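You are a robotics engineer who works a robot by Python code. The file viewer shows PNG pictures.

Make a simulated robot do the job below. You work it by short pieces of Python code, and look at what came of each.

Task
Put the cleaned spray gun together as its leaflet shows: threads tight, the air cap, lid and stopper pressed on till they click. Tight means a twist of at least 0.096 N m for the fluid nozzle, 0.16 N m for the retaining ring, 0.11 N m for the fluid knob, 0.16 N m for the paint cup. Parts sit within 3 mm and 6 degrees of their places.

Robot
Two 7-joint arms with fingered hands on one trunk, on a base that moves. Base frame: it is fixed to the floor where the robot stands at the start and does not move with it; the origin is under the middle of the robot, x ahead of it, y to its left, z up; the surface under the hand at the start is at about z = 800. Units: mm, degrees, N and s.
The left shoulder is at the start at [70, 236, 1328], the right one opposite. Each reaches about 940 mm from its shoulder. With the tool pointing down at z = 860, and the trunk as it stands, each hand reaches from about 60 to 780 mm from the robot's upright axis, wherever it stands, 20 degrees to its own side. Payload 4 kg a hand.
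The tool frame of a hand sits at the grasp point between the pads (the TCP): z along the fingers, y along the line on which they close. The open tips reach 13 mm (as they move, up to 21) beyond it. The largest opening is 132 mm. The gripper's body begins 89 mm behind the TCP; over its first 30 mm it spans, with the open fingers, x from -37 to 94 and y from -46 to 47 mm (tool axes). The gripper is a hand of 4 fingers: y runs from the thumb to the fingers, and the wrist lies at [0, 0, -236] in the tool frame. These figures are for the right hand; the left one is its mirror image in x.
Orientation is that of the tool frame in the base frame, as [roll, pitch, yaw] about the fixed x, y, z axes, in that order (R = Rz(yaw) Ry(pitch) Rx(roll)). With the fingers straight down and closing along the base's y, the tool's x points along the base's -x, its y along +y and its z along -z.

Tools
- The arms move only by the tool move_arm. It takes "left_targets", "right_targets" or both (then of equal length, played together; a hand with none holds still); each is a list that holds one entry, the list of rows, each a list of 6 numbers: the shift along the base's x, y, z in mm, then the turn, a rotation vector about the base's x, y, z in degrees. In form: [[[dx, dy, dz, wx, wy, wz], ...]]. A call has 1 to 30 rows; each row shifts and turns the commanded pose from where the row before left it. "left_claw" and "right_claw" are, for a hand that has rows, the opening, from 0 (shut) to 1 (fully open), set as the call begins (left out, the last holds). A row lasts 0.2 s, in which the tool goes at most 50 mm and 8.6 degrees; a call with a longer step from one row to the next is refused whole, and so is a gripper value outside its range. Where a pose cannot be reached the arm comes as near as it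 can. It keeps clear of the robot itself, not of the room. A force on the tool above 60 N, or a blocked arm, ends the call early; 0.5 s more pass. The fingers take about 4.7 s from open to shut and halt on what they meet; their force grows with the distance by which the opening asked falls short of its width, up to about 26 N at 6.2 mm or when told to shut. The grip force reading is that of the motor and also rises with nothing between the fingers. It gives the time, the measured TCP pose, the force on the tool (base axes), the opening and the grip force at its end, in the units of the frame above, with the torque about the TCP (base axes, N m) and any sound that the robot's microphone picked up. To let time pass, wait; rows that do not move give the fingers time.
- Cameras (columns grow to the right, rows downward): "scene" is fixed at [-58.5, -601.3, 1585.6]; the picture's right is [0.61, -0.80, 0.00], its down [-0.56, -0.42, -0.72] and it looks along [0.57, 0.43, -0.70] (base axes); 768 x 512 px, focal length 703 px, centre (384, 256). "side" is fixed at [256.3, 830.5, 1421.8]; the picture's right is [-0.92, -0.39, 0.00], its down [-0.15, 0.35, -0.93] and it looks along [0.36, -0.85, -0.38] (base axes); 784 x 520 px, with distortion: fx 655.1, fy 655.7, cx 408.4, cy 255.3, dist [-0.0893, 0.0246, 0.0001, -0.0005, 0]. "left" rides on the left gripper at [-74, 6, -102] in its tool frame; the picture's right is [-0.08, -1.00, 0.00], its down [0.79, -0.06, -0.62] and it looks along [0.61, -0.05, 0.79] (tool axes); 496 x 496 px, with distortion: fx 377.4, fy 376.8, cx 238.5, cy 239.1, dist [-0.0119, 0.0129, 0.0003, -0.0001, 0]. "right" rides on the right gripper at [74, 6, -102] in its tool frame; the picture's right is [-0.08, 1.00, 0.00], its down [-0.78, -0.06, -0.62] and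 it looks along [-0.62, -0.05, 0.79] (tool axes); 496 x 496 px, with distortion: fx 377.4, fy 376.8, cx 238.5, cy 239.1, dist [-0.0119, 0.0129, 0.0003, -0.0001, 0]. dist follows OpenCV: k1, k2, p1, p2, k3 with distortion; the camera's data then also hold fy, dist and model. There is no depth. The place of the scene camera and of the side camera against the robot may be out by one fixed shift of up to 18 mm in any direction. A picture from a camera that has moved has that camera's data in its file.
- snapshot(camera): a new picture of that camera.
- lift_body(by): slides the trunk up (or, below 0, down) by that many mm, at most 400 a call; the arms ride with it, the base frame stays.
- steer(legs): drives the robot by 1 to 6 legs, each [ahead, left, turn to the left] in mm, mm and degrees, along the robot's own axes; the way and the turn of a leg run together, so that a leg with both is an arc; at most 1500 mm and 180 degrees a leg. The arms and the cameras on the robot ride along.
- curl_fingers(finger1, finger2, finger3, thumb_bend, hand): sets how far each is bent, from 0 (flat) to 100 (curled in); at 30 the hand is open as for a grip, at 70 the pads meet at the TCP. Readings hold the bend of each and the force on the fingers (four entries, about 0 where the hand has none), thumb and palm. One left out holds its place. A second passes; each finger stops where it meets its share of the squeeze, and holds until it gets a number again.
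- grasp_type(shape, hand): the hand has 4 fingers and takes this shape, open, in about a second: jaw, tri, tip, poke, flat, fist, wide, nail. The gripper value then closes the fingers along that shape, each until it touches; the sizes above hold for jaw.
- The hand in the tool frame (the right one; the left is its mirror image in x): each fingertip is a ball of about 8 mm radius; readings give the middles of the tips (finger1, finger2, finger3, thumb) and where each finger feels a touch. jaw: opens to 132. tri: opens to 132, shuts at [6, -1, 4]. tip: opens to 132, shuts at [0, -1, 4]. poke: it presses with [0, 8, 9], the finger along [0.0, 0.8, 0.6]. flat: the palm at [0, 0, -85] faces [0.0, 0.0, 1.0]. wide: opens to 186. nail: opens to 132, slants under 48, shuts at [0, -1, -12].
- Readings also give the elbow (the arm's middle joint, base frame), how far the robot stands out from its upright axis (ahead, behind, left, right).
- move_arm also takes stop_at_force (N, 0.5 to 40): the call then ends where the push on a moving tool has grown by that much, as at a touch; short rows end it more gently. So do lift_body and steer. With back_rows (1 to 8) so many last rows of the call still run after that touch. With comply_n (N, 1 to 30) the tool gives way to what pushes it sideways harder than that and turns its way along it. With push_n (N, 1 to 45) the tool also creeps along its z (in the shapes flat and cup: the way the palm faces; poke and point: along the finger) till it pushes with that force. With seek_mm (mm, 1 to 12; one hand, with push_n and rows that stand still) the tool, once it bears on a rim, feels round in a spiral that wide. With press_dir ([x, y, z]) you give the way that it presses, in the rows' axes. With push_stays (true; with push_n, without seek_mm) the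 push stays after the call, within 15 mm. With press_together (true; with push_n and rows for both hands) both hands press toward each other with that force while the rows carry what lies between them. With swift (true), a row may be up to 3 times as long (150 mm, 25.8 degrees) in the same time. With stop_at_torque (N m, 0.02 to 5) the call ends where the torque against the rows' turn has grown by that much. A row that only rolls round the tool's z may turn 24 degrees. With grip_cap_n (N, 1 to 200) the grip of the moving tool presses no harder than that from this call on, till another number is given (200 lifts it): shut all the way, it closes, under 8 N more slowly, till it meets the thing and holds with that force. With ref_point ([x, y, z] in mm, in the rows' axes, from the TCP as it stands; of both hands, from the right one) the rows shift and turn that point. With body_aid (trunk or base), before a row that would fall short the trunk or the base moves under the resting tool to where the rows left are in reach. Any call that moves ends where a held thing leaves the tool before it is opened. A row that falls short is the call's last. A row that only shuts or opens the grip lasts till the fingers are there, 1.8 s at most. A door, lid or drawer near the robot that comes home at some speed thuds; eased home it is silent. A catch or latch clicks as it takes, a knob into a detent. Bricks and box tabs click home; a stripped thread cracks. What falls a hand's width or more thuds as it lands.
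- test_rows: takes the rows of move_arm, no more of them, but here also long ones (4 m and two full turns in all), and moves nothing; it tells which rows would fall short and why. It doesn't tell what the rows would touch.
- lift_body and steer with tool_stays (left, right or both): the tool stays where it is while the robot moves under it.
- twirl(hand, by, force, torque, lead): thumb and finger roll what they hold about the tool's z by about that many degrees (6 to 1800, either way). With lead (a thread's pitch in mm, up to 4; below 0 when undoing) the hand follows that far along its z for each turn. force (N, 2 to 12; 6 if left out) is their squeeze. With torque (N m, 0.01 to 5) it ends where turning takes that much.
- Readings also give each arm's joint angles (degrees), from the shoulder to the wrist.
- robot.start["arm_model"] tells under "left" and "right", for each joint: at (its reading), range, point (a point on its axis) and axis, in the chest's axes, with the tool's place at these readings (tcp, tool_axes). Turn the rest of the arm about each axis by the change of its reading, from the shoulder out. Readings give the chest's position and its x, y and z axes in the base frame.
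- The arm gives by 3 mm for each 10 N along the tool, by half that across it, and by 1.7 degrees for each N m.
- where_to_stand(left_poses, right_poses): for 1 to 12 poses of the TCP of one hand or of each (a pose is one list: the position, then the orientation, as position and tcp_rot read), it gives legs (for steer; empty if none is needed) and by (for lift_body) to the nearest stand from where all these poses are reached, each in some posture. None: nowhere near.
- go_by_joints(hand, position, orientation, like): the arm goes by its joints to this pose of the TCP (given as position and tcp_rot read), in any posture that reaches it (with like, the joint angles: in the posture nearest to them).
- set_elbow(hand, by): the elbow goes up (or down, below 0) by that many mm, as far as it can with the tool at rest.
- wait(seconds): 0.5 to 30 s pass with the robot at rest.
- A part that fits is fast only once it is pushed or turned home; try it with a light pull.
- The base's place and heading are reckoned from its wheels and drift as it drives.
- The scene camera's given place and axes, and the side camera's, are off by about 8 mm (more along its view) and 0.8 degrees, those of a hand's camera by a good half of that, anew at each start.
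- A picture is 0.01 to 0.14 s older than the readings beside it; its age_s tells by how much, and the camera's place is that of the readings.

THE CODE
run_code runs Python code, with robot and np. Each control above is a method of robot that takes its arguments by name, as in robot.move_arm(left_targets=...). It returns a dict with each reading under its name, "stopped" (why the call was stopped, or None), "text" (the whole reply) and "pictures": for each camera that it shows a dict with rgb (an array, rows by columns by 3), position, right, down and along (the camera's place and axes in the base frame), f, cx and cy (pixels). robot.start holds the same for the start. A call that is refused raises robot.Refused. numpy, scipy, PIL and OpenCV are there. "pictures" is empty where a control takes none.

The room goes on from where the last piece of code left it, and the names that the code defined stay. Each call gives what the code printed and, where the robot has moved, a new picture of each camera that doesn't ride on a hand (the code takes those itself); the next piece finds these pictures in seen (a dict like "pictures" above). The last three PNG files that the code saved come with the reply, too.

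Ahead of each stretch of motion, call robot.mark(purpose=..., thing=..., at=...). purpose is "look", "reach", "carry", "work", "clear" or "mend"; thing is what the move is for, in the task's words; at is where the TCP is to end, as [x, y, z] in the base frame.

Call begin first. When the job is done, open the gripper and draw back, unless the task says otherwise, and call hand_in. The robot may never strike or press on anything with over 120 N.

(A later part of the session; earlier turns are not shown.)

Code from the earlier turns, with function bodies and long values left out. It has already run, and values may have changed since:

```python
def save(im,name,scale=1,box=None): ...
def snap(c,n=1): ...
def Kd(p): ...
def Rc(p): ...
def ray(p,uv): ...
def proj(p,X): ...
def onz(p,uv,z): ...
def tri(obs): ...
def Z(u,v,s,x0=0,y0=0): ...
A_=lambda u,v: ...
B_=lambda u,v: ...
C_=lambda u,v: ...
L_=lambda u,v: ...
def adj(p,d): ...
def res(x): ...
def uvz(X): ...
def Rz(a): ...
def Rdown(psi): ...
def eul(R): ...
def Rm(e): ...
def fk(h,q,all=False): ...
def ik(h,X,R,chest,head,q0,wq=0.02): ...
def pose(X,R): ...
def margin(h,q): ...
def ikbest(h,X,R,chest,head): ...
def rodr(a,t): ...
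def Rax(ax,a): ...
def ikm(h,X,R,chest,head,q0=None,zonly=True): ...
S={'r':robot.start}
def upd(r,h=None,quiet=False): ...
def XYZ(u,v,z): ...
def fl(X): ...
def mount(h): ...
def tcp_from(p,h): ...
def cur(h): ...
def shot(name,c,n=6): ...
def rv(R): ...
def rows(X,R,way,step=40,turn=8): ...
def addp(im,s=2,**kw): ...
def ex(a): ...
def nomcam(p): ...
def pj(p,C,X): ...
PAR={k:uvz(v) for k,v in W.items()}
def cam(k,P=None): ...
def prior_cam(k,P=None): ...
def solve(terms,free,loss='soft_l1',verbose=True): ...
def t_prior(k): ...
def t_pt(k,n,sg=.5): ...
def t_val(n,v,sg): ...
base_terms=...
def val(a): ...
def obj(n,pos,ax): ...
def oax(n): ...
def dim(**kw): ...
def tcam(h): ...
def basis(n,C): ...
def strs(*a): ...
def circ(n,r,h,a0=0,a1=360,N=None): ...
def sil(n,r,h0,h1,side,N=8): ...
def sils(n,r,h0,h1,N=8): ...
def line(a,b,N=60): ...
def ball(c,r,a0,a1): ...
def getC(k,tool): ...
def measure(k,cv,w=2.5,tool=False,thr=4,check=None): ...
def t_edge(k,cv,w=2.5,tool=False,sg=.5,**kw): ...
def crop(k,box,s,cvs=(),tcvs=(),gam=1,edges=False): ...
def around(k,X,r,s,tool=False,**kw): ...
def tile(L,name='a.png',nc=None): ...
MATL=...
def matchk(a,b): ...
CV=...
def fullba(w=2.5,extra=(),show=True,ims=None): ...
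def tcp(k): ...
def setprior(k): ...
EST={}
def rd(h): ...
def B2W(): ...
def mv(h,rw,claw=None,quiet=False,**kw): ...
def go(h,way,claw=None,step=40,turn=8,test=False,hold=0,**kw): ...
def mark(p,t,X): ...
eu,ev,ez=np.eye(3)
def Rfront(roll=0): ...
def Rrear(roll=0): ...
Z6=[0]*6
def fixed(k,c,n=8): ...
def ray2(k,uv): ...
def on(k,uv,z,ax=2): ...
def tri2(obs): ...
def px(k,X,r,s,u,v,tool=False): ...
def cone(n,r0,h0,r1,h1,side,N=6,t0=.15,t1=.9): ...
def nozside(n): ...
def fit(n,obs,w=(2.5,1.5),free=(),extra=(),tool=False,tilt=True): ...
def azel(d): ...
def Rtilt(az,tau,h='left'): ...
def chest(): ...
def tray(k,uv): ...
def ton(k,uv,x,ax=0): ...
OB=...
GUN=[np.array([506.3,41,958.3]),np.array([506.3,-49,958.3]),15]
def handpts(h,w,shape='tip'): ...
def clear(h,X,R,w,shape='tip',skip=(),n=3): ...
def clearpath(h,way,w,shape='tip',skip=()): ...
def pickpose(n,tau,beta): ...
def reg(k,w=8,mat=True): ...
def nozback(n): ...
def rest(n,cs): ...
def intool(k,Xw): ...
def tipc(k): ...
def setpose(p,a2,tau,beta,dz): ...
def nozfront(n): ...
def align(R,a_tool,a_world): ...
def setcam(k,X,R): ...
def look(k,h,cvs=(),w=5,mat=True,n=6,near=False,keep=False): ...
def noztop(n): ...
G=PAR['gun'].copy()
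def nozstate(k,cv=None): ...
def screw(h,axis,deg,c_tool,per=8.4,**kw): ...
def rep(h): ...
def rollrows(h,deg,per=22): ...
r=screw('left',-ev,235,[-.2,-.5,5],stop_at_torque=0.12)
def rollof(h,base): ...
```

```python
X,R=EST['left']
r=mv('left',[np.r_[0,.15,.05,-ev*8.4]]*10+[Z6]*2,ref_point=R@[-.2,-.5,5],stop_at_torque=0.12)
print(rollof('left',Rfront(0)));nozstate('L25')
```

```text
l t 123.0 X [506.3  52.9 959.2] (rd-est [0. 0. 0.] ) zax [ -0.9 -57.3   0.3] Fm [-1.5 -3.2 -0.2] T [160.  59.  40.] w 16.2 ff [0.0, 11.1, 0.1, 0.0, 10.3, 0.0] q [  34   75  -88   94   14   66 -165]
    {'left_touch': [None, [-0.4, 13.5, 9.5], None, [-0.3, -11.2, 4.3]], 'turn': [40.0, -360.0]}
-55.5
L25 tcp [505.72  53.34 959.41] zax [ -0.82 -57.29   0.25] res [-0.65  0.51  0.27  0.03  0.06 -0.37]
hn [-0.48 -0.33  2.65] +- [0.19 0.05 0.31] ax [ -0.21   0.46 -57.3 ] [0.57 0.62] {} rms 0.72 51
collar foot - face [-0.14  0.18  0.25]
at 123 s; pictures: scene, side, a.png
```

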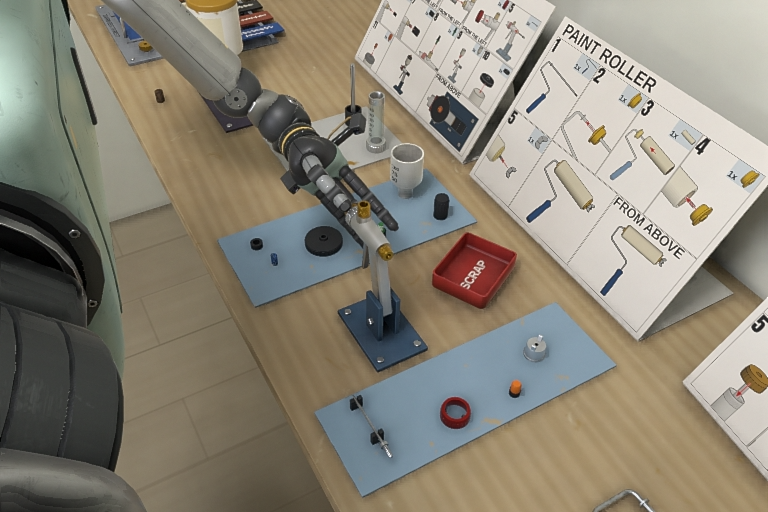

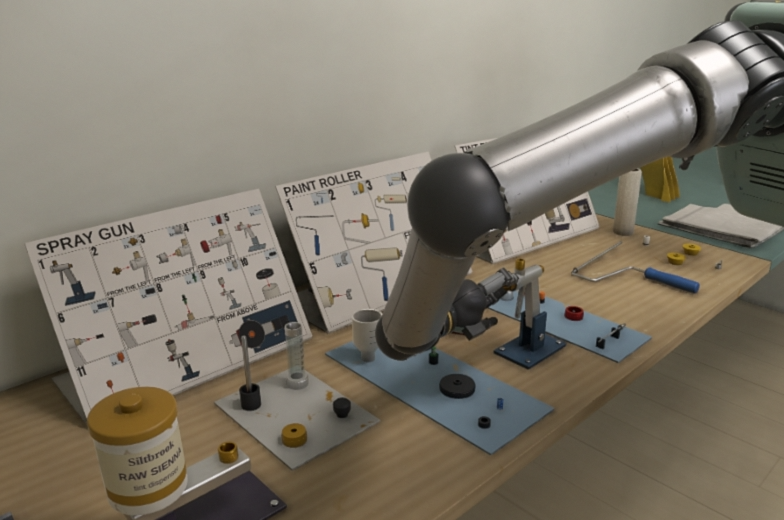

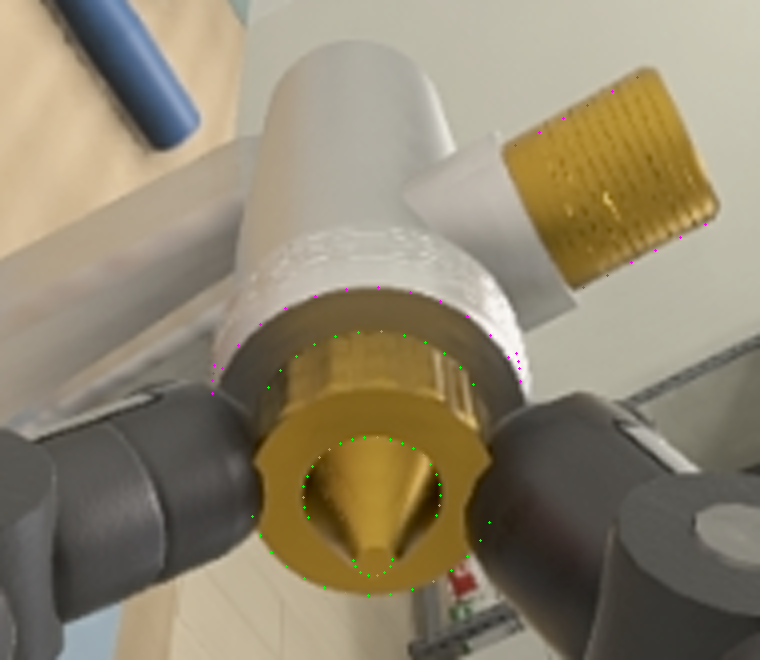

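```python
mv('left',[Z6]*2,claw=0.215,quiet=True)
mv('left',rollrows('left',-285));EST['left']=rd('left')
nozstate('L26')
```

```text
l t 127.8 X [506.3  54.6 958.8] (rd-est [ 0.6  1.3 -0.7] ) zax [ -0.8 -57.3   0.7] F [-0.2 -0.2  1. ] T [-14. -17.   0.] w 28.7 ff [0.0, 0.0, 0.0, 0.0, 0.1, 0.0] q [  0  66 -32  92 -37  64  90]
    {'turn': [320.0, -100.0]}
L26 tcp [506.63  54.13 958.43] zax [ -0.78 -57.29   0.6 ] res [-0.14 -0.82 -0.44  0.36 -2.39  0.49]
hn [-0.45 -0.22  4.27] +- [0.2  0.08 0.31] ax [  7.93  -2.16 -56.71] [0.55 0.96] {} rms 0.94 44
collar foot - face [ 0.17 -0.51  0.58]
at 128 s; pictures: scene, side, a.png
```

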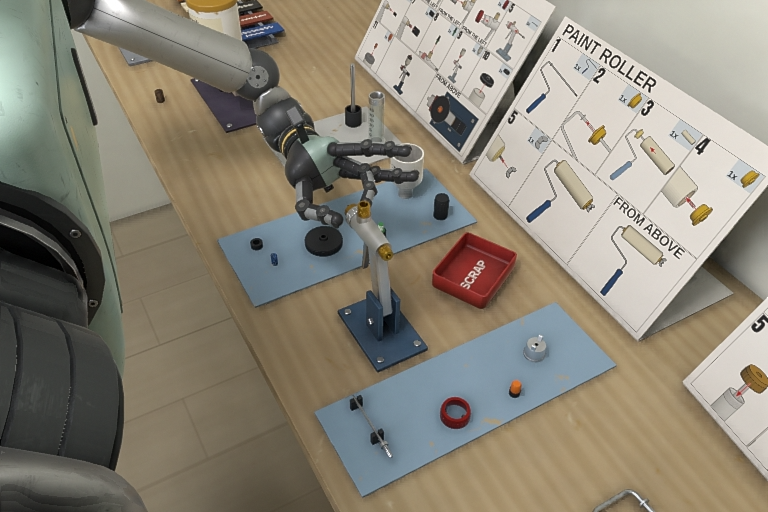

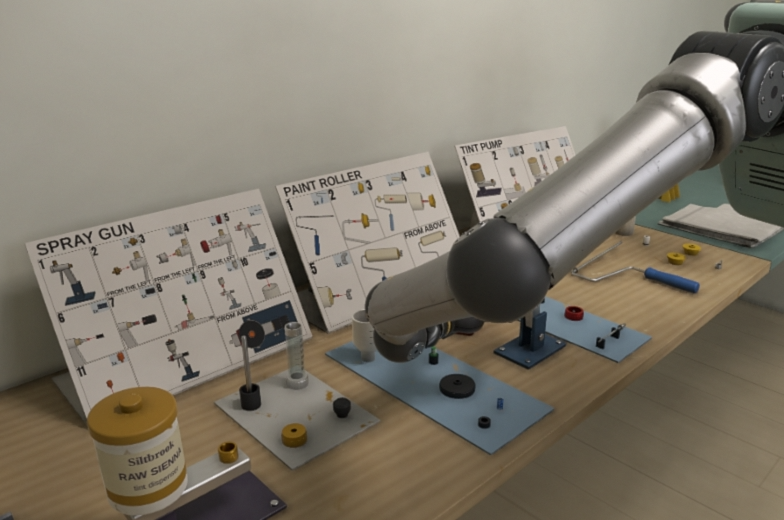

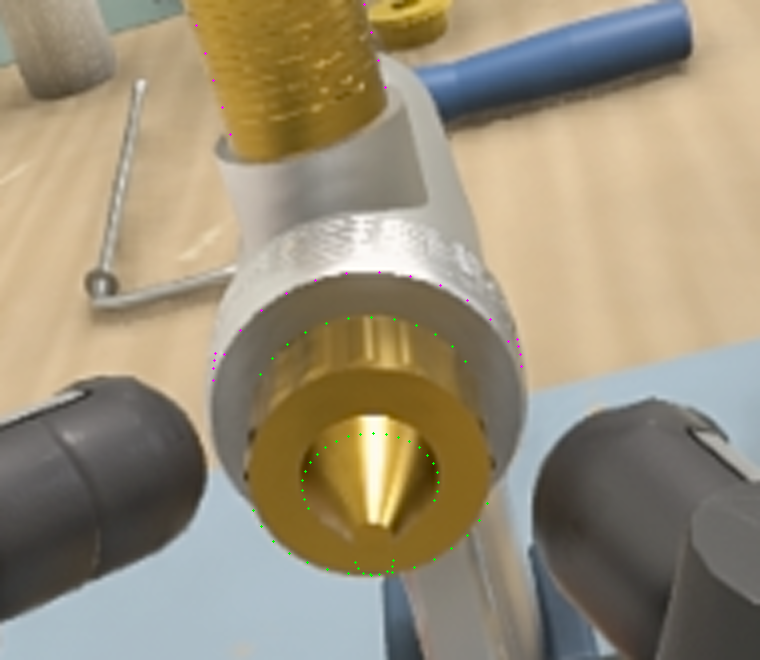

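```python
PAR['hn']=np.array([-.3,-.4,3.3]);PAR['hn_t']=np.zeros(2)
mv('left',[[-.3,-.1,1.5,0,0,0]]+[Z6]*5,claw=0,grip_cap_n=11)
r=screw('left',-ev,200,[-.1,-.5,5],per=7.2,stop_at_torque=0.12)
print(rollof('left',Rfront(0)));nozstate('L27')
```

```text
l t 129.5 X [506.3  54.8 961. ] (rd-est [-0.   0.7  1.1] ) zax [ -0.7 -57.3   0.6] Fm [ 0.  -0.  -0.1] T [ 26. -10.   0.] w 17.7 ff [0.1, 8.7, 0.0, 0.0, 8.8, 0.0] q [  0  66 -32  92 -37  64  90]
    {'left_touch': [None, [0.1, 10.2, 5.3], None, [-0.1, -9.7, 4.4]], 'turn': [320.0, -100.0]}
l t 135.8 X [505.7  54.8 963.8] (rd-est [0. 0. 0.] ) zax [  0.7 -57.3  -0.8] F [2.6 1.9 0.6] T [-19.  68.  20.] w 17.7 ff [0.0, 9.7, 0.0, 0.0, 10.0, 0.0] q [ 14  75 -60  96  -2  64 -45]
  STOP stopped in row 23 (left hand): the torque grew by the amount asked; the commanded pose is now the measured one {'left_touch': [None, [-0.6, 9.2, 4.9], None, [-1.5, -11.1, 5.5]], 'turn': [140.0, -260.0]}
175.5
L27 tcp [505.39  54.8  963.37] zax [  0.69 -57.29  -0.81] res [-0.37  0.09 -0.55  0.24 -0.18 -0.24]
hn [-0.36 -0.72  1.74] +- [0.28 0.08 0.5 ] ax [ -1.55   4.27 -57.12] [0.85 0.58] {} rms 1.01 25
collar foot - face [1.17 2.61 3.19]
at 136 s; pictures: scene, side, a.png
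```

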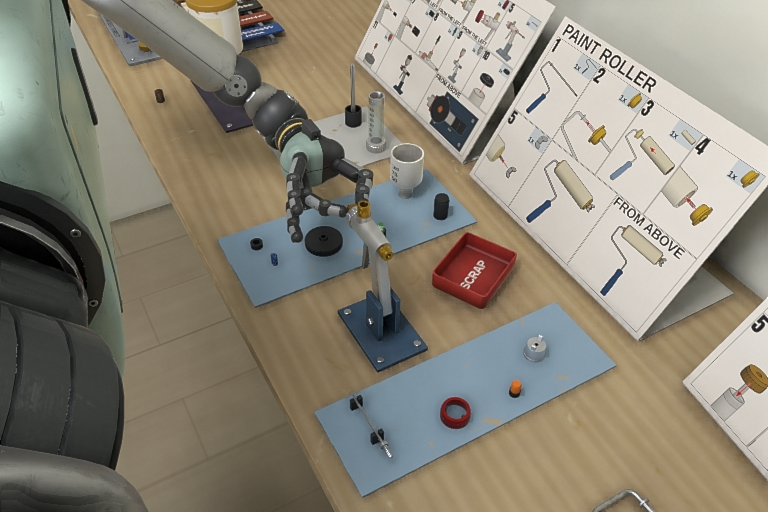

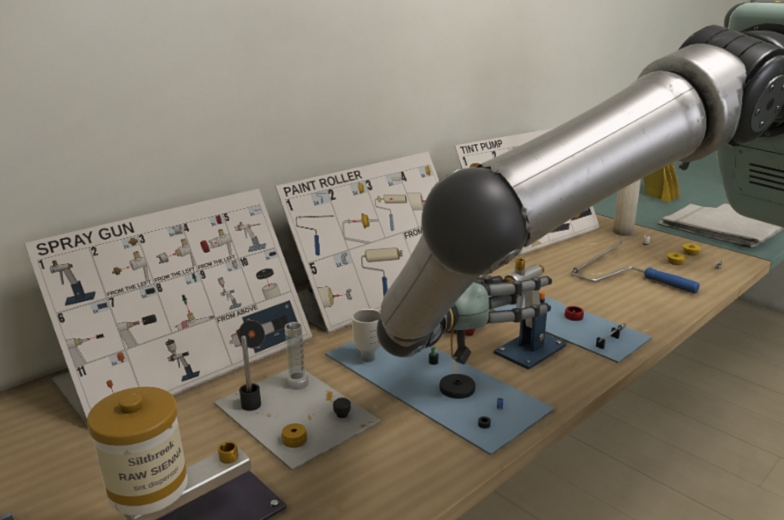

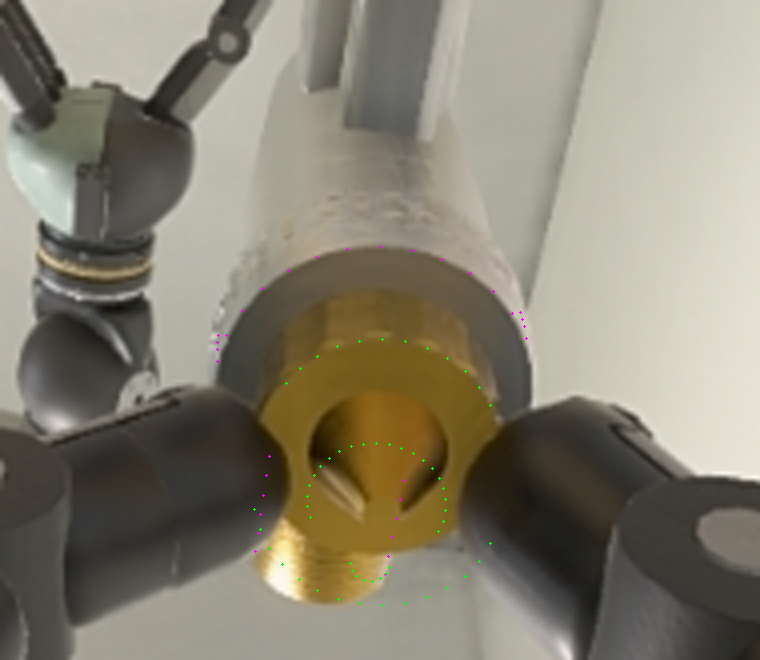

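```python
R=Rfront(170)@ex([-3,0,0]);X=G+[0,8.9,0]-R@[0,-.5,4.5]
mv('left',[Z6]*2,claw=0.2,quiet=True)
go('left',[(X,R,2.5)],hold=1)
obj('nzg',G+[0,10.2,0],[0,1,0])
NG=[circ('nzg','n_r',0,-70,70),circ('nzg','n_r',0,130,230),circ('nzg','n_rc',0,-110,110)]
look('L28','left',[circ('gun','g_ro',0,-75,75)]+NG,near=True);print(X)
tile([crop('L28',[150,80,340,245],4,gam=.8,cvs=CV['L28']+[circ('gun','n_r',0,-70,70)])])
```

```text
l t 138.3 X [506.4  53.6 959.6] (rd-est [ 0.8 -0.2 -0.2] ) zax [ -2.9 -57.2   0.5] F [ 0.2  0.4 -0.5] T [ 21. -23.   0.] w 28.1 ff [0.0, 0.0, 0.0, 0.1, 0.1, 0.1] q [ 18  73 -62  92 -10  68 -45]
    {'turn': [170.0, -250.0]}
L28 tcp [505.55  54.21 959.02] zax [ -2.99 -57.22   0.45] res [-1.04  0.91 -0.77  0.34 -0.18 -0.41]
[505.56  53.83 959.85]
at 138 s; pictures: scene, side, a.png
```

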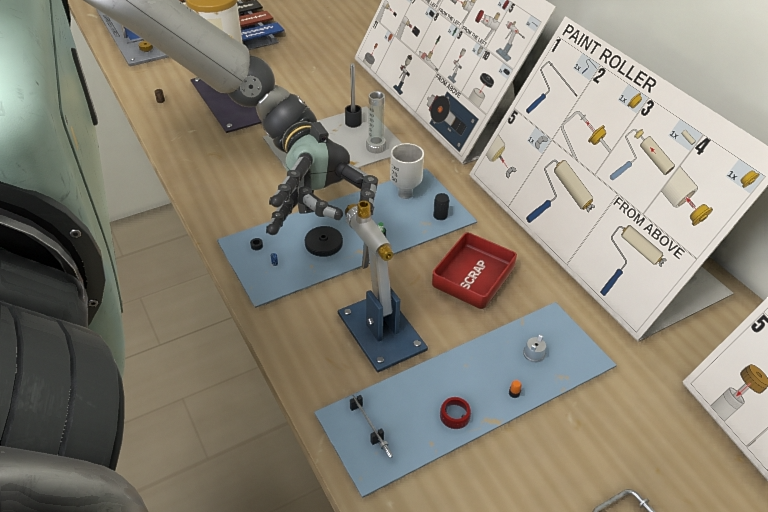

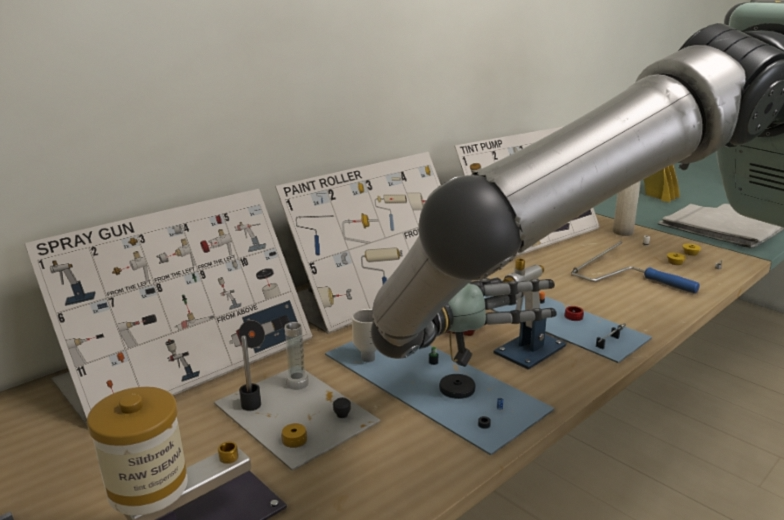

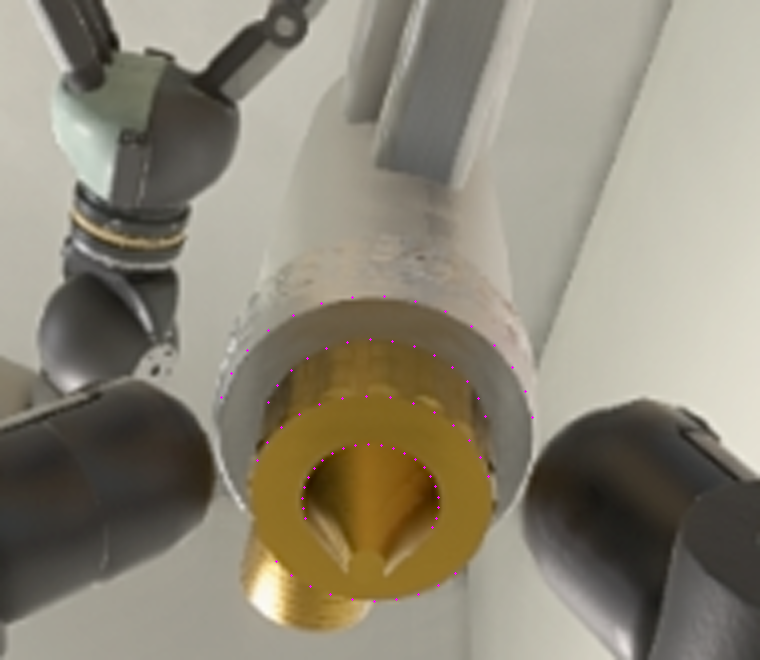

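```python
def torque(h,axis,n=3):
    T=[uvz(S['r'][h+'_ft_torque'])]
    for i in range(n-1): S['r']=robot.wait(seconds=.5);T.append(uvz(S['r'][h+'_ft_torque']))
    return -np.array(T)@axis
def snug(h,axis,cw,goal,step=2,nmax=8,n=3):
    for i in range(nmax):
        X,R=EST[h];r=mv(h,[np.r_[0,0,0,np.array(axis)*step/2]]*2+[Z6],ref_point=np.array(cw)-X,quiet=True)
        EST[h]=(X,ex(np.array(axis)*step)@R)
        t=-uvz(r[h+'_ft_torque'])@axis;snd={k:v for k,v in r.items() if 'sound' in k or 'heard' in k}
        T=torque(h,axis,n) if t>goal-.04 else np.array([t])
        print(i,(T*1000).round(),uvz(r[h+'_contact_force']).round(1),r[h+'_finger forces'],r.get(h+'_touch'),r[h+'_fingertips'][1::2],snd,r['stopped'] or '')
        if T.mean()>goal or snd or r['stopped']: break
mv('left',[[0,-.4,.7,0,0,0]]+[Z6]*5,claw=0,grip_cap_n=13)
shot('t11','left')
snug('left',-ev,G+[0,9,0],0.135,step=2.5,nmax=6)
shot('t12','left');tile([crop(k,[170,130,320,250],4,gam=.8) for k in('t11','t12')])
```

```text
l t 140.5 X [505.2  52.  960.5] (rd-est [-0.4 -1.8  0.8] ) zax [ -2.9 -57.2   0.5] Fm [ 0.9 -0.4  0.1] T [63.  6. 30.] w 17.8 ff [0.0, 10.7, 0.0, 0.0, 12.1, 0.0] q [ 18  73 -62  93 -10  68 -45]
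    {'left_touch': [None, [0.2, 9.6, 3.7], None, [0.4, -10.2, 3.5]], 'turn': [170.0, -260.0]}
0 [36.] [-0.2 -1.3  0.7] [0.0, 11.2, 0.0, 0.0, 11.5, 0.1] [None, [0.0, 10.2, 4.0], None, [0.0, -11.5, 4.4]] [[-0.1, 15.0, 4.6], [0.1, -18.0, 2.6]] {} 
1 [17.] [ 0.2 -1.   0.3] [0.1, 11.2, 0.1, 0.0, 10.9, 0.0] [None, [1.2, 9.8, 3.9], None, [-1.3, -11.4, 4.2]] [[-0.1, 15.0, 4.6], [0.1, -18.0, 2.6]] {} 
2 [88.] [-0.1 -0.3 -0.5] [0.0, 11.2, 0.0, 0.0, 10.9, 0.1] [None, [0.0, 9.8, 4.0], None, [-1.3, -10.3, 4.1]] [[-0.1, 15.0, 4.6], [0.1, -18.0, 2.6]] {} 
3 [115. 100.  83.] [ 0.4 -0.2  0.7] [0.0, 10.5, 0.0, 0.0, 11.6, 0.1] [None, [-0.1, 9.8, 4.2], None, [-0.2, -11.0, 4.4]] [[-0.1, 15.0, 4.6], [0.1, -18.0, 2.6]] {} 
4 [113. 131. 101.] [ 1.  -0.1  1. ] [0.1, 10.9, 0.1, 0.0, 11.9, 0.0] [None, [1.1, 9.7, 4.1], None, [0.2, -11.1, 4.1]] [[-0.1, 15.0, 4.6], [0.1, -18.0, 2.6]] {} 
5 [211. 152. 138.] [1.8 0.6 0.2] [0.0, 11.5, 0.1, 0.0, 12.3, 0.1] [None, [-0.2, 9.9, 3.7], None, [0.5, -11.2, 3.4]] [[-0.1, 15.0, 4.6], [0.1, -18.0, 2.6]] {}
at 148 s; pictures: scene, side, a.png
```

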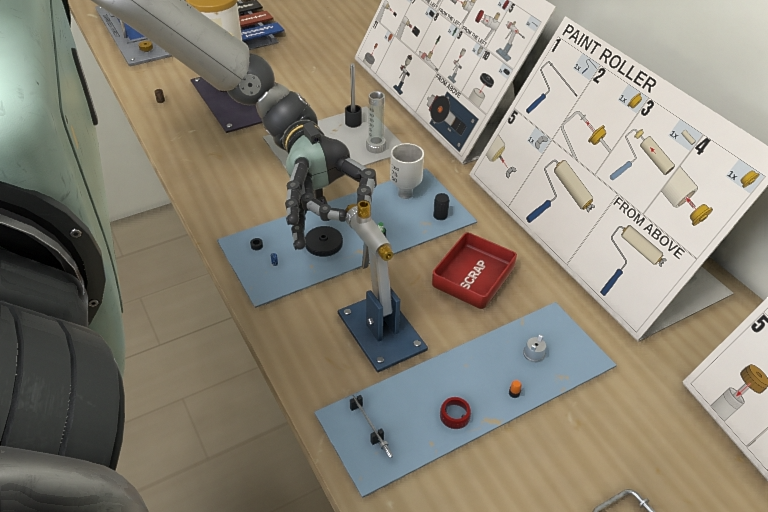

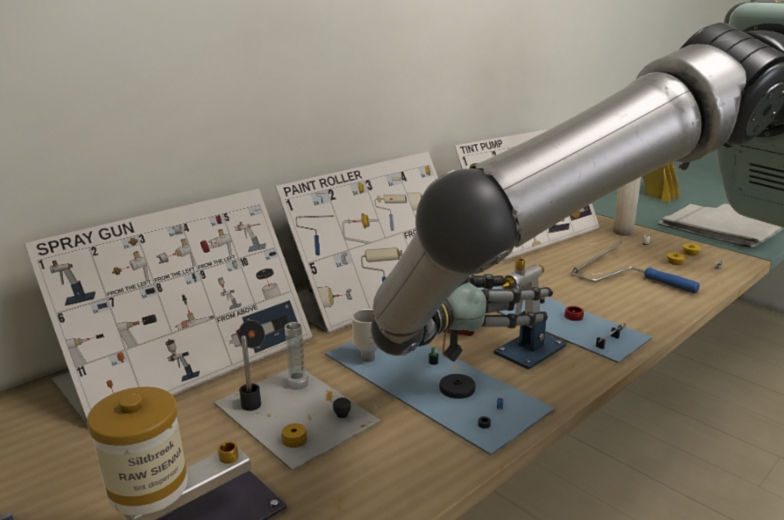

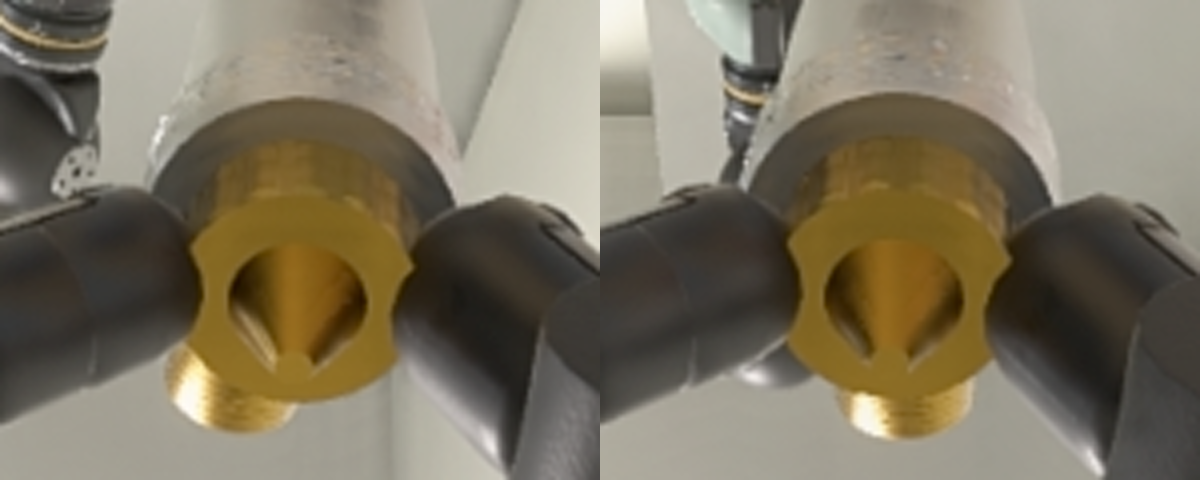

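```python
h1,_=tri2([('R0',Z(518,89,2)),('scene',B_(934,266)),('L2',Z(674,520,2)),('L19',Z(177,329,2))]);h2,_=tri2([('R0',Z(521,127,2)),('scene',B_(962,225)),('L2',Z(707,513,2)),('L19',Z(135,333,2))])
print(h1,h2,azel(h2-h1),PAR['aircap'])
GUN[0][1]=61
mark('clear','fluid nozzle',G+[0,55,5])
mv('left',[Z6]*2,claw=0.3,quiet=True)
X0,R0_=EST['left'];A=PAR['aircap'].copy();azc=azel(h2-h1)[0]+180
way=[(X0+[0,45,3],R0_,15),([535,85,1050],Rdown(150)),([600,-60,1050],Rdown(185)),([A[0]-5,A[1],950],Rdown(azc)),(A+[0,0,45],Rdown(azc),25)]
print(clearpath('left',way,40,skip=['gun']));EST['left']=(X0+[0,40,3],R0_);print(clearpath('left',way[1:],40));EST['left']=(X0,R0_)
go('left',way+[(A,Rdown(azc))],test=True)
```

```text
[ 659.72 -175.3   829.81] [ 678.01 -166.58  830.98] (np.float64(25.47004744268148), np.float64(3.2945063896030247)) [ 669.35 -171.07  824.43]
[(23.2, 'aircap'), (29.5, 'stand'), (33.6, 'lid'), (48.3, 'table')]
[(19.3, 'gun'), (23.2, 'aircap'), (39.6, 'stand'), (48.8, 'lid')]
34 every row is in reach
left fingertips at the last pose, as now bent (base frame): [[525.0, -529.0, 837.0], [545.0, -453.0, 820.0], [571.0, -528.0, 837.0], [544.0, -397.0, 821.0]]
at 149 s; pictures: scene, side
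```

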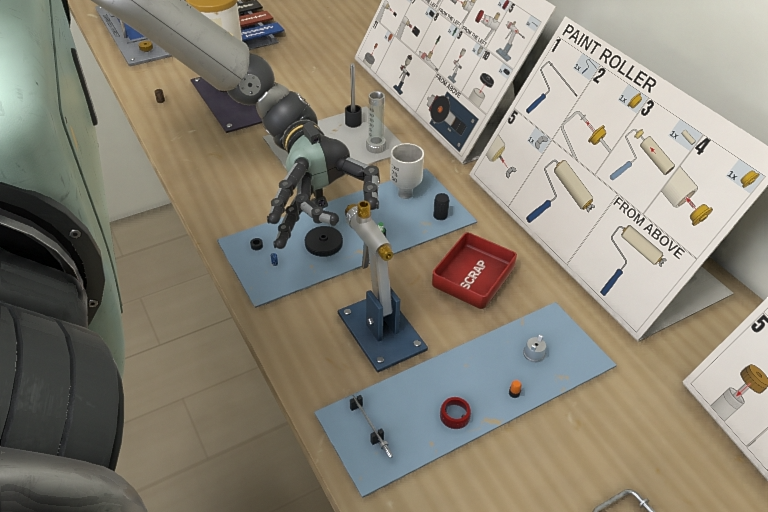

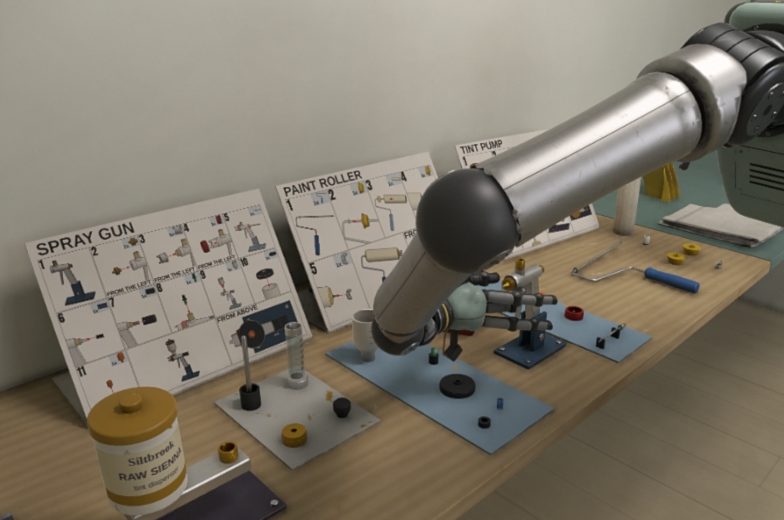

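```python
mark('reach','air cap',A-[0,0,4])
way=[(X0+[0,45,3],R0_,23),([535,90,1050],Rdown(150)),([600,-60,1050],Rdown(185)),([A[0]-5,A[1],950],Rdown(azc)),(A+[0,0,45],Rdown(azc),30)]
go('left',way,turn=8.5,step=45)
look('L29','left',[],w=8,keep=True)
tile([crop('L29',[0,0,496,496],2,cvs=MATL)]);tile([around('L29',A-[0,0,7],50,8)],'b.png')
```

```text
l t 156.3 X [ 670.  -172.3  869.1] (rd-est [ 0.7 -1.2 -0.3] ) zax [  0.    0.3 -57.3] F [ 0.  -0.1  0.3] T [  1.  22. -10.] w 38.7 ff [0.1, 0.1, 0.1, 0.0, 0.1, 0.1] q [  90    5 -120   66  -62   11   98]
    {'turn': [290.0, -90.0]}
L29 tcp [ 669.22 -171.72  869.61] zax [  0.03   0.42 -57.3 ] res [-0.92  0.59  0.76  0.41  0.64  0.32]
at 156 s; pictures: scene, side, a.png, b.png
```

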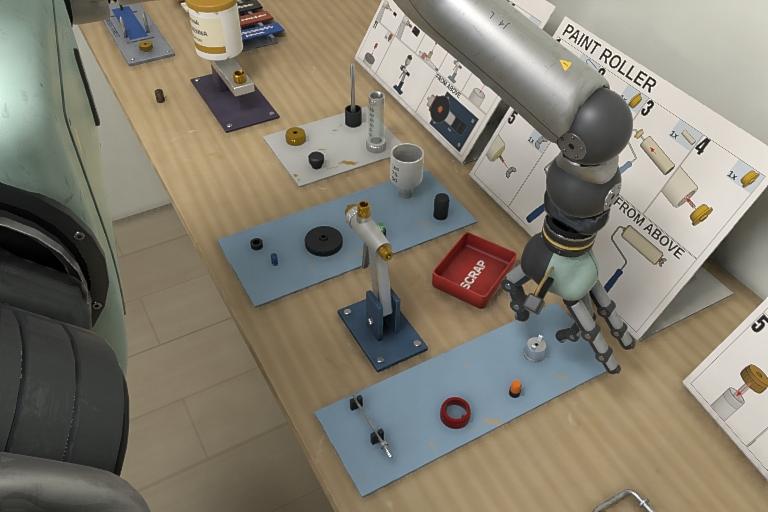

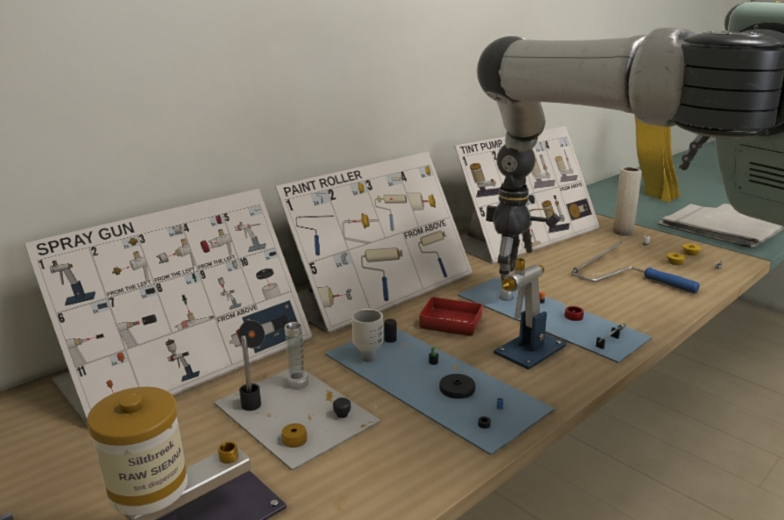

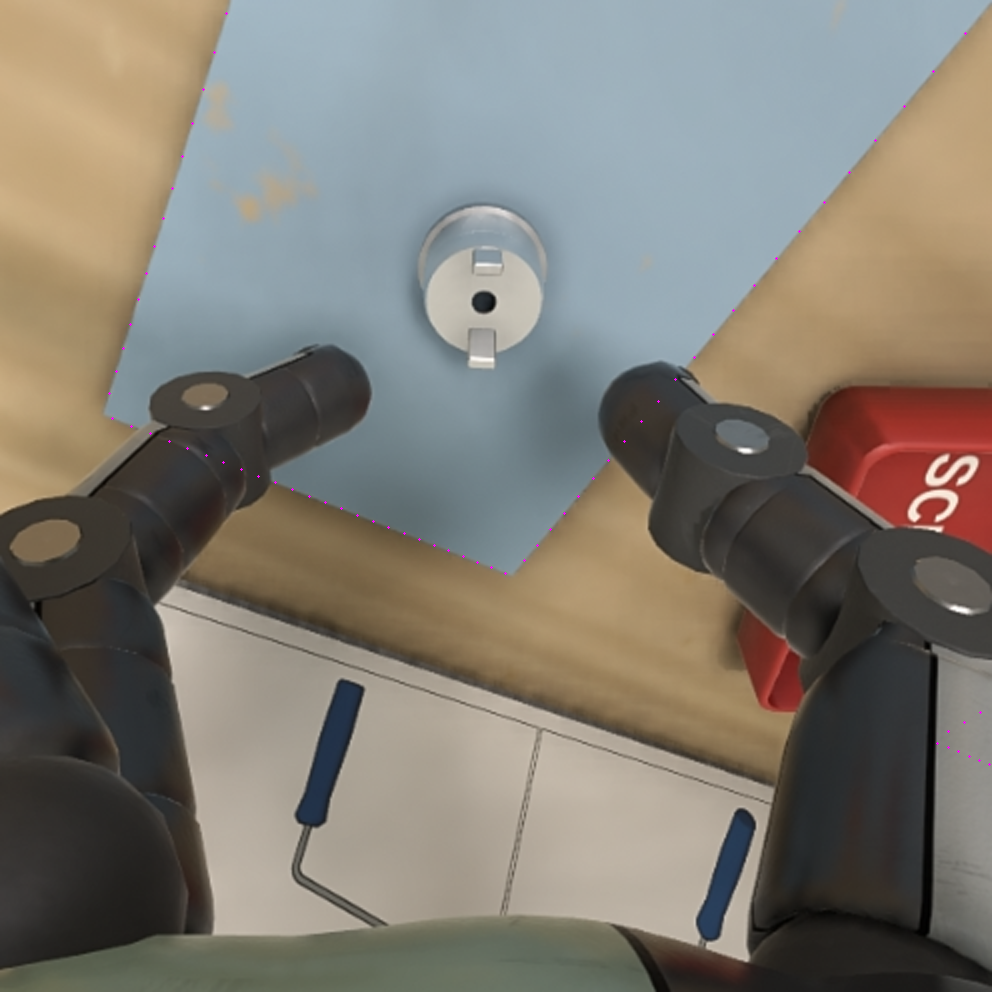

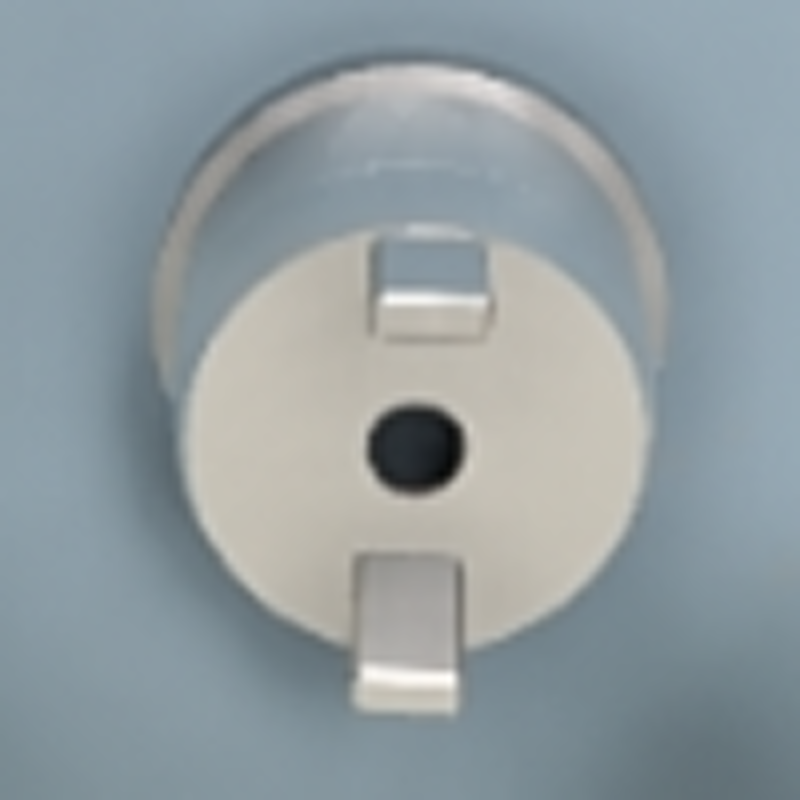

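```python
obj('cap',A,[0,0,1]);dim(a_r=13,a_rh=2.7,a_rf=15.5,a_hf=-19)
def capcv(n,held=False): return [circ(n,'a_rh',0,0,360,18)]+[circ(n,'a_r',0,a,b) for a,b in (((25,65),(125,155),(205,235),(295,335)) if held else ((25,155),(205,335)))]+[circ(n,'a_rf','a_hf',-60,60)]
CAP=capcv('cap')
addp('L29',mat2c=(104,414),mat2d=(512,574),aircap=(484,302));addp('L19',aircap=(157,342))
hp=[px('L29',A-[0,0,7],50,8,*p) for p in((433,318),(406,693))]
fit('cap',[('L29',CAP),('R0',CAP[:1]),('L2',CAP[:1]),('L19',CAP[:1])],w=(3,2),free=['a_r','a_rh','a_rf'],tilt=False)
CV['L29']=CAP
base_terms.append((lambda:(PAR['cap']-PAR['aircap'])/.05,['cap','aircap'],0));base_terms.append((lambda:(PAR['cap'][2]+PAR['a_hf']-PAR['mat1a'][2]-1.5)/.5,['cap','a_hf'],0))
fullba(1.5,show=False);print(PAR['he_left'],PAR['mat1a'],PAR['gun'],PAR['cap'],[round(val(k),2) for k in('a_r','a_rh','a_rf','a_hf')],t_prior('L29')[0]())
EST['left']=tcp('L29')
hh=[on('L29',p,PAR['cap'][2]+8.5) for p in hp];azh=azel(hh[1]-hh[0])[0];print(hh,azh)
R=Rdown(azh+180);X=PAR['cap']+[0,0,-6.5+4.5]-R@[0,-.6,0]
go('left',[(X+[0,0,18],R,15),(X,R,7)],hold=1)
look('L30','left',CAP,near=True);print(X,intool('L30',PAR['cap']))
tile([crop('L30',[120,110,370,290],4,cvs=CAP,tcvs=tipc('L30'))])
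```

```text
cap [ 669.   -170.91  823.95] +- [0.08 0.05 0.17] ax [ 0.   0.  57.3] None {'a_r': 12.51, 'a_rh': 2.55, 'a_rf': 14.45} rms 0.6 108
it 3 rms 0.26 3459
[ 3.76  1.39 -4.3   0.38  0.09 -0.04] [365.4  248.62 803.24] [505.89  40.33 959.72] [ 669.41 -171.09  823.68] [12.51, 2.63, 14.51, -18.84] [-0.39  0.33  0.46  0.31  0.49  0.13]
[array([ 659.47, -175.95,  832.18]), array([ 678.55, -166.6 ,  832.18])] 26.130455452822428
l t 157.6 X [ 669.1 -172.3  822.6] (rd-est [-0.6 -0.6  0.9] ) zax [  0.1  -0.2 -57.3] F [ 0.8  0.  -0.8] T [ 25. -33. -30.] w 38.7 ff [0.0, 0.0, 0.0, 0.1, 0.1, 0.0] q [  85    3 -123   62  -58   10   98]
    {'turn': [280.0, -100.0]}
L30 tcp [ 669.41 -171.91  823.68] zax [  0.06  -0.15 -57.3 ] res [0.64 0.37 1.66 0.36 0.57 0.3 ]
[ 669.67 -171.63  821.68] [ 0.36 -0.73 -0.01]
at 158 s; pictures: scene, side, a.png
```

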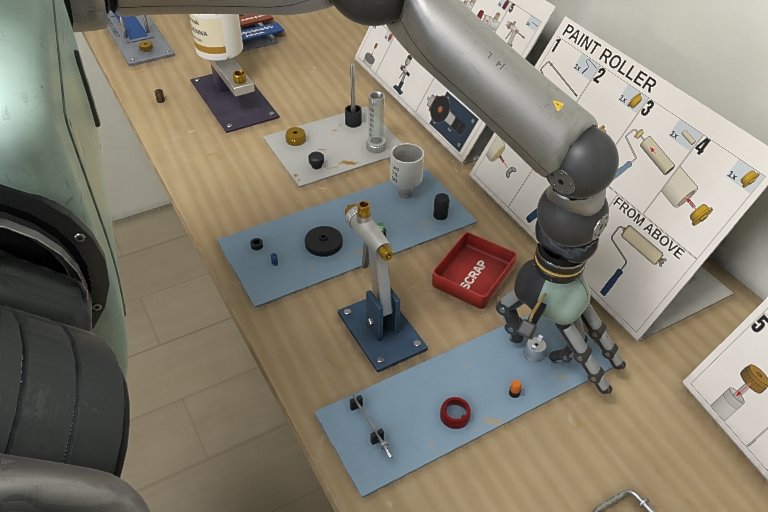

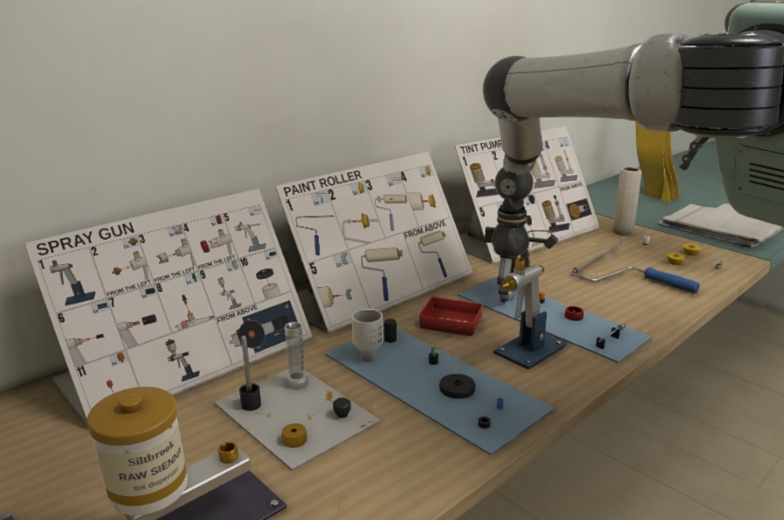

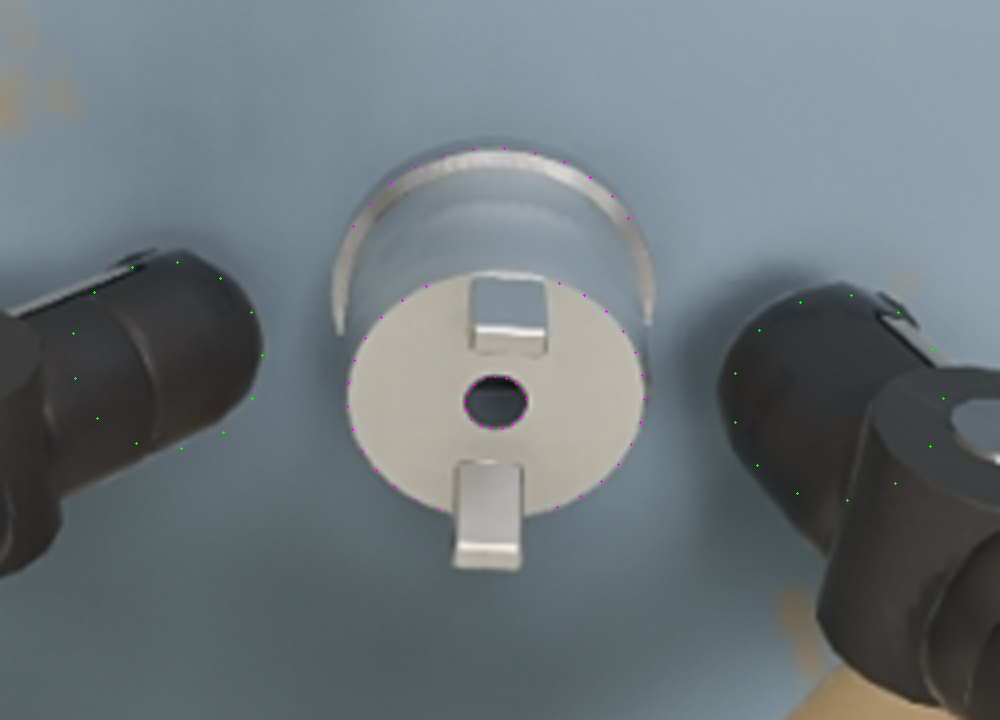

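```python
mv('left',[[0,0,-1.5,0,0,0]]+[Z6]*11,claw=0,grip_cap_n=5)
shot('t13','left')
mark('carry','air cap',G+[0,18,0])
mv('left',[[0,0,5,0,0,0]]*3);shot('t14','left')
obj('hcap',[0,-.7,-2],[0,0,-1]);HC=capcv('hcap',True)
fit('hcap',[('t14',HC)],w=(4,2,1.5),tool=True)
tile([crop(k,[170,130,320,280],4,gam=.9,tcvs=HC) for k in('t13','t14')])
X0,R0_=EST['left'];OB.pop('aircap')
way=[(X0+[-5,0,100],R0_),([610,-50,1040],Rdown(230)),([540,100,1040],Rtilt(265,35)),(G+[0,75,0],Rfront(0)),(G+[0,60,0],Rfront(0),15)]
print(clearpath('left',way,25));go('left',way,test=True)
```

```text
l t 160.2 X [ 670.2 -171.8  821.2] (rd-est [ 0.8  0.1 -1. ] ) zax [  0.2  -0.2 -57.3] Fm [0.1 0.  0.1] T [-13.   5. -60.] w 23.2 ff [0.0, 4.6, 0.0, 0.0, 4.7, 0.1] q [  85    3 -123   61  -58   10   98]
    {'left_touch': [None, [0.2, 13.0, 5.4], None, [-0.6, -14.4, 4.0]], 'turn': [280.0, -100.0]}
l t 161.1 X [ 669.7 -169.7  835.2] (rd-est [ 0.3  2.2 -2. ] ) zax [  0.2  -0.2 -57.3] F [ 0.6 -0.1 -0.4] T [-12.  27.  30.] w 23.2 ff [0.0, 4.6, 0.0, 0.1, 4.6, 0.0] q [  86    4 -122   63  -59   10   98]
    {'left_touch': [None, [0.2, 13.0, 5.1], None, [0.8, -13.7, 3.1]], 'turn': [290.0, -90.0]}
hcap [ 0.46 -0.68 -2.93] +- [0.18 0.05 0.28] ax [ -0.83   0.2  -57.29] [0.32 0.4 ] {} rms 0.44 51
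[(26.8, 'gun'), (28.4, 'table'), (46.2, 'stand'), (58.9, 'stopper')]
23 every row is in reach
left fingertips at the last pose, as now bent (base frame): [[579.0, -145.0, 981.0], [520.0, -123.0, 958.0], [589.0, -145.0, 935.0], [483.0, -105.0, 958.0]]
at 161 s; pictures: scene, side, a.png
```

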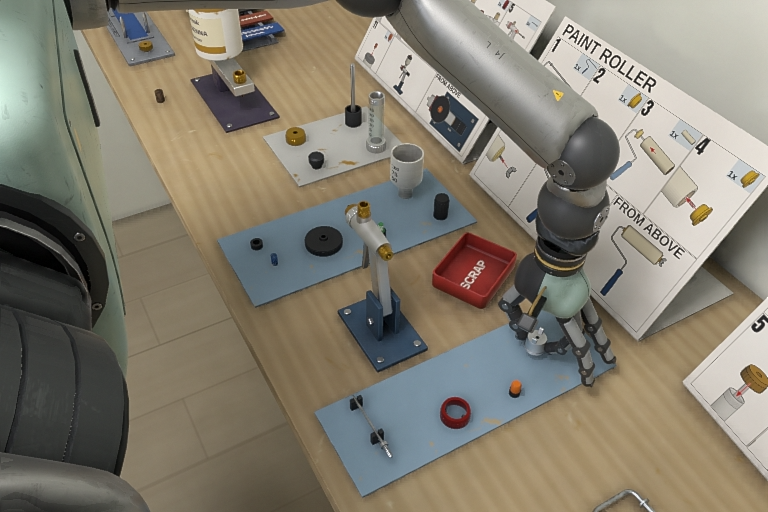

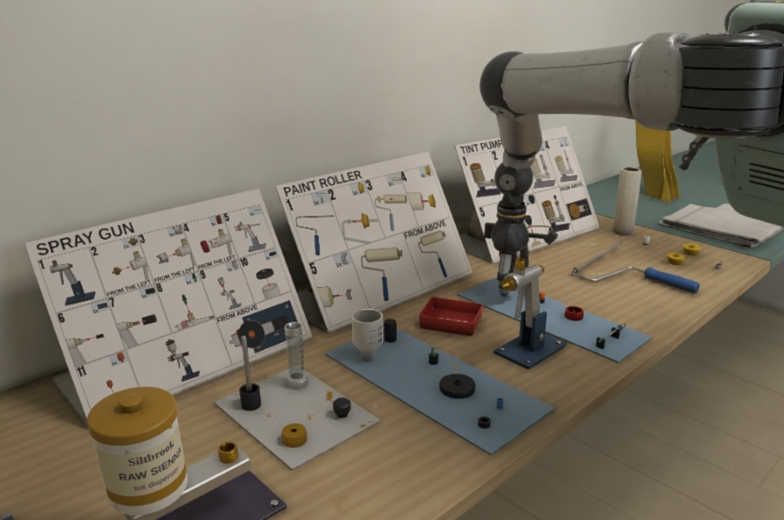

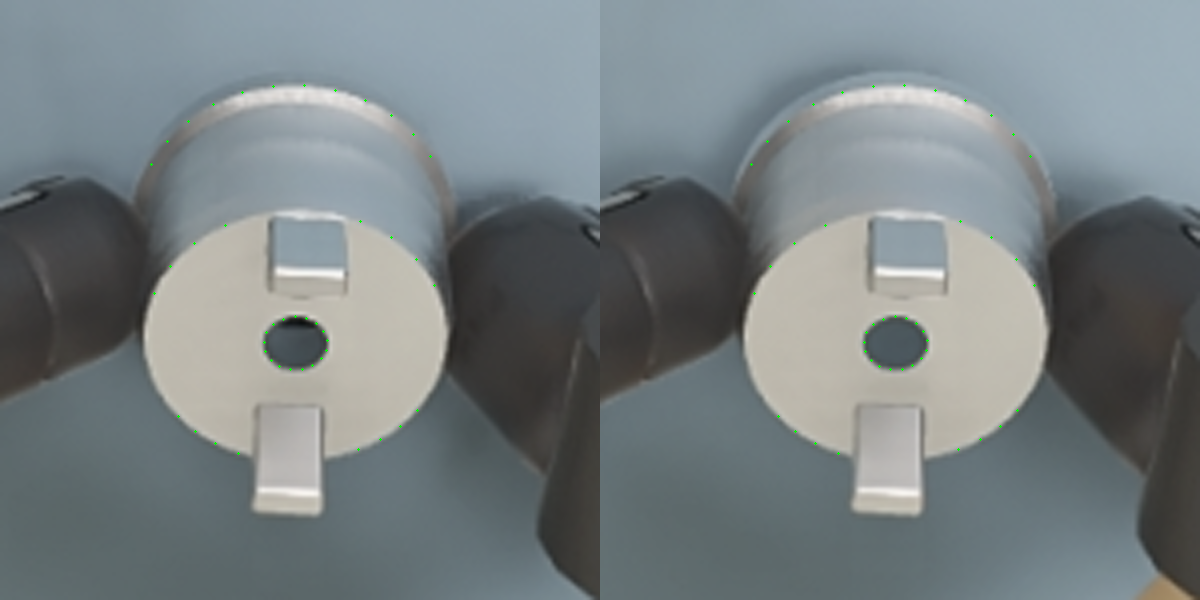

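```python
way[-1]=(G+[0,52,0],Rfront(0),15)
go('left',way,hold=1)
GN=[circ('gun','g_ro',0,-85,85),circ('nzg','n_r',0,-70,70)]+sils('gun','g_ro',2,9,4)+sils('inl','i_ro',-2,-15,6)
look('L31','left',GN,w=7,keep=True)
fit('hcap',[('L31',HC)],w=(4,2,1.5),tool=True,extra=[(lambda:(PAR['hcap'][2:]+2.9)/.3,['hcap'],0)])
tile([crop('L31',[170,40,320,280],4,gam=.9,tcvs=HC,cvs=GN)])
```

```text
l t 167.4 X [507.4  92.1 958.8] (rd-est [ 1.6 -0.3 -1. ] ) zax [ -0.  -57.3   0.3] F [-0.4  0.1  1.4] T [ 18.   8. -30.] w 23.1 ff [0.0, 4.5, 0.0, 0.1, 4.7, 0.0] q [  47   74 -108   88   38   69  156]
    {'left_touch': [None, [0.7, 12.4, 4.5], None, [-0.1, -13.5, 4.7]], 'turn': [350.0, -90.0]}
L31 tcp [506.71  93.01 958.56] zax [ -0.04 -57.3    0.22] res [-0.96  1.18 -0.08  0.82  0.59  0.21]
hcap [ 0.7  -0.75 -2.85] +- [0.14 0.06 0.21] ax [ -0.43   0.01 -57.3 ] [0.34 0.46] {} rms 0.74 48
at 167 s; pictures: scene, side, a.png
```

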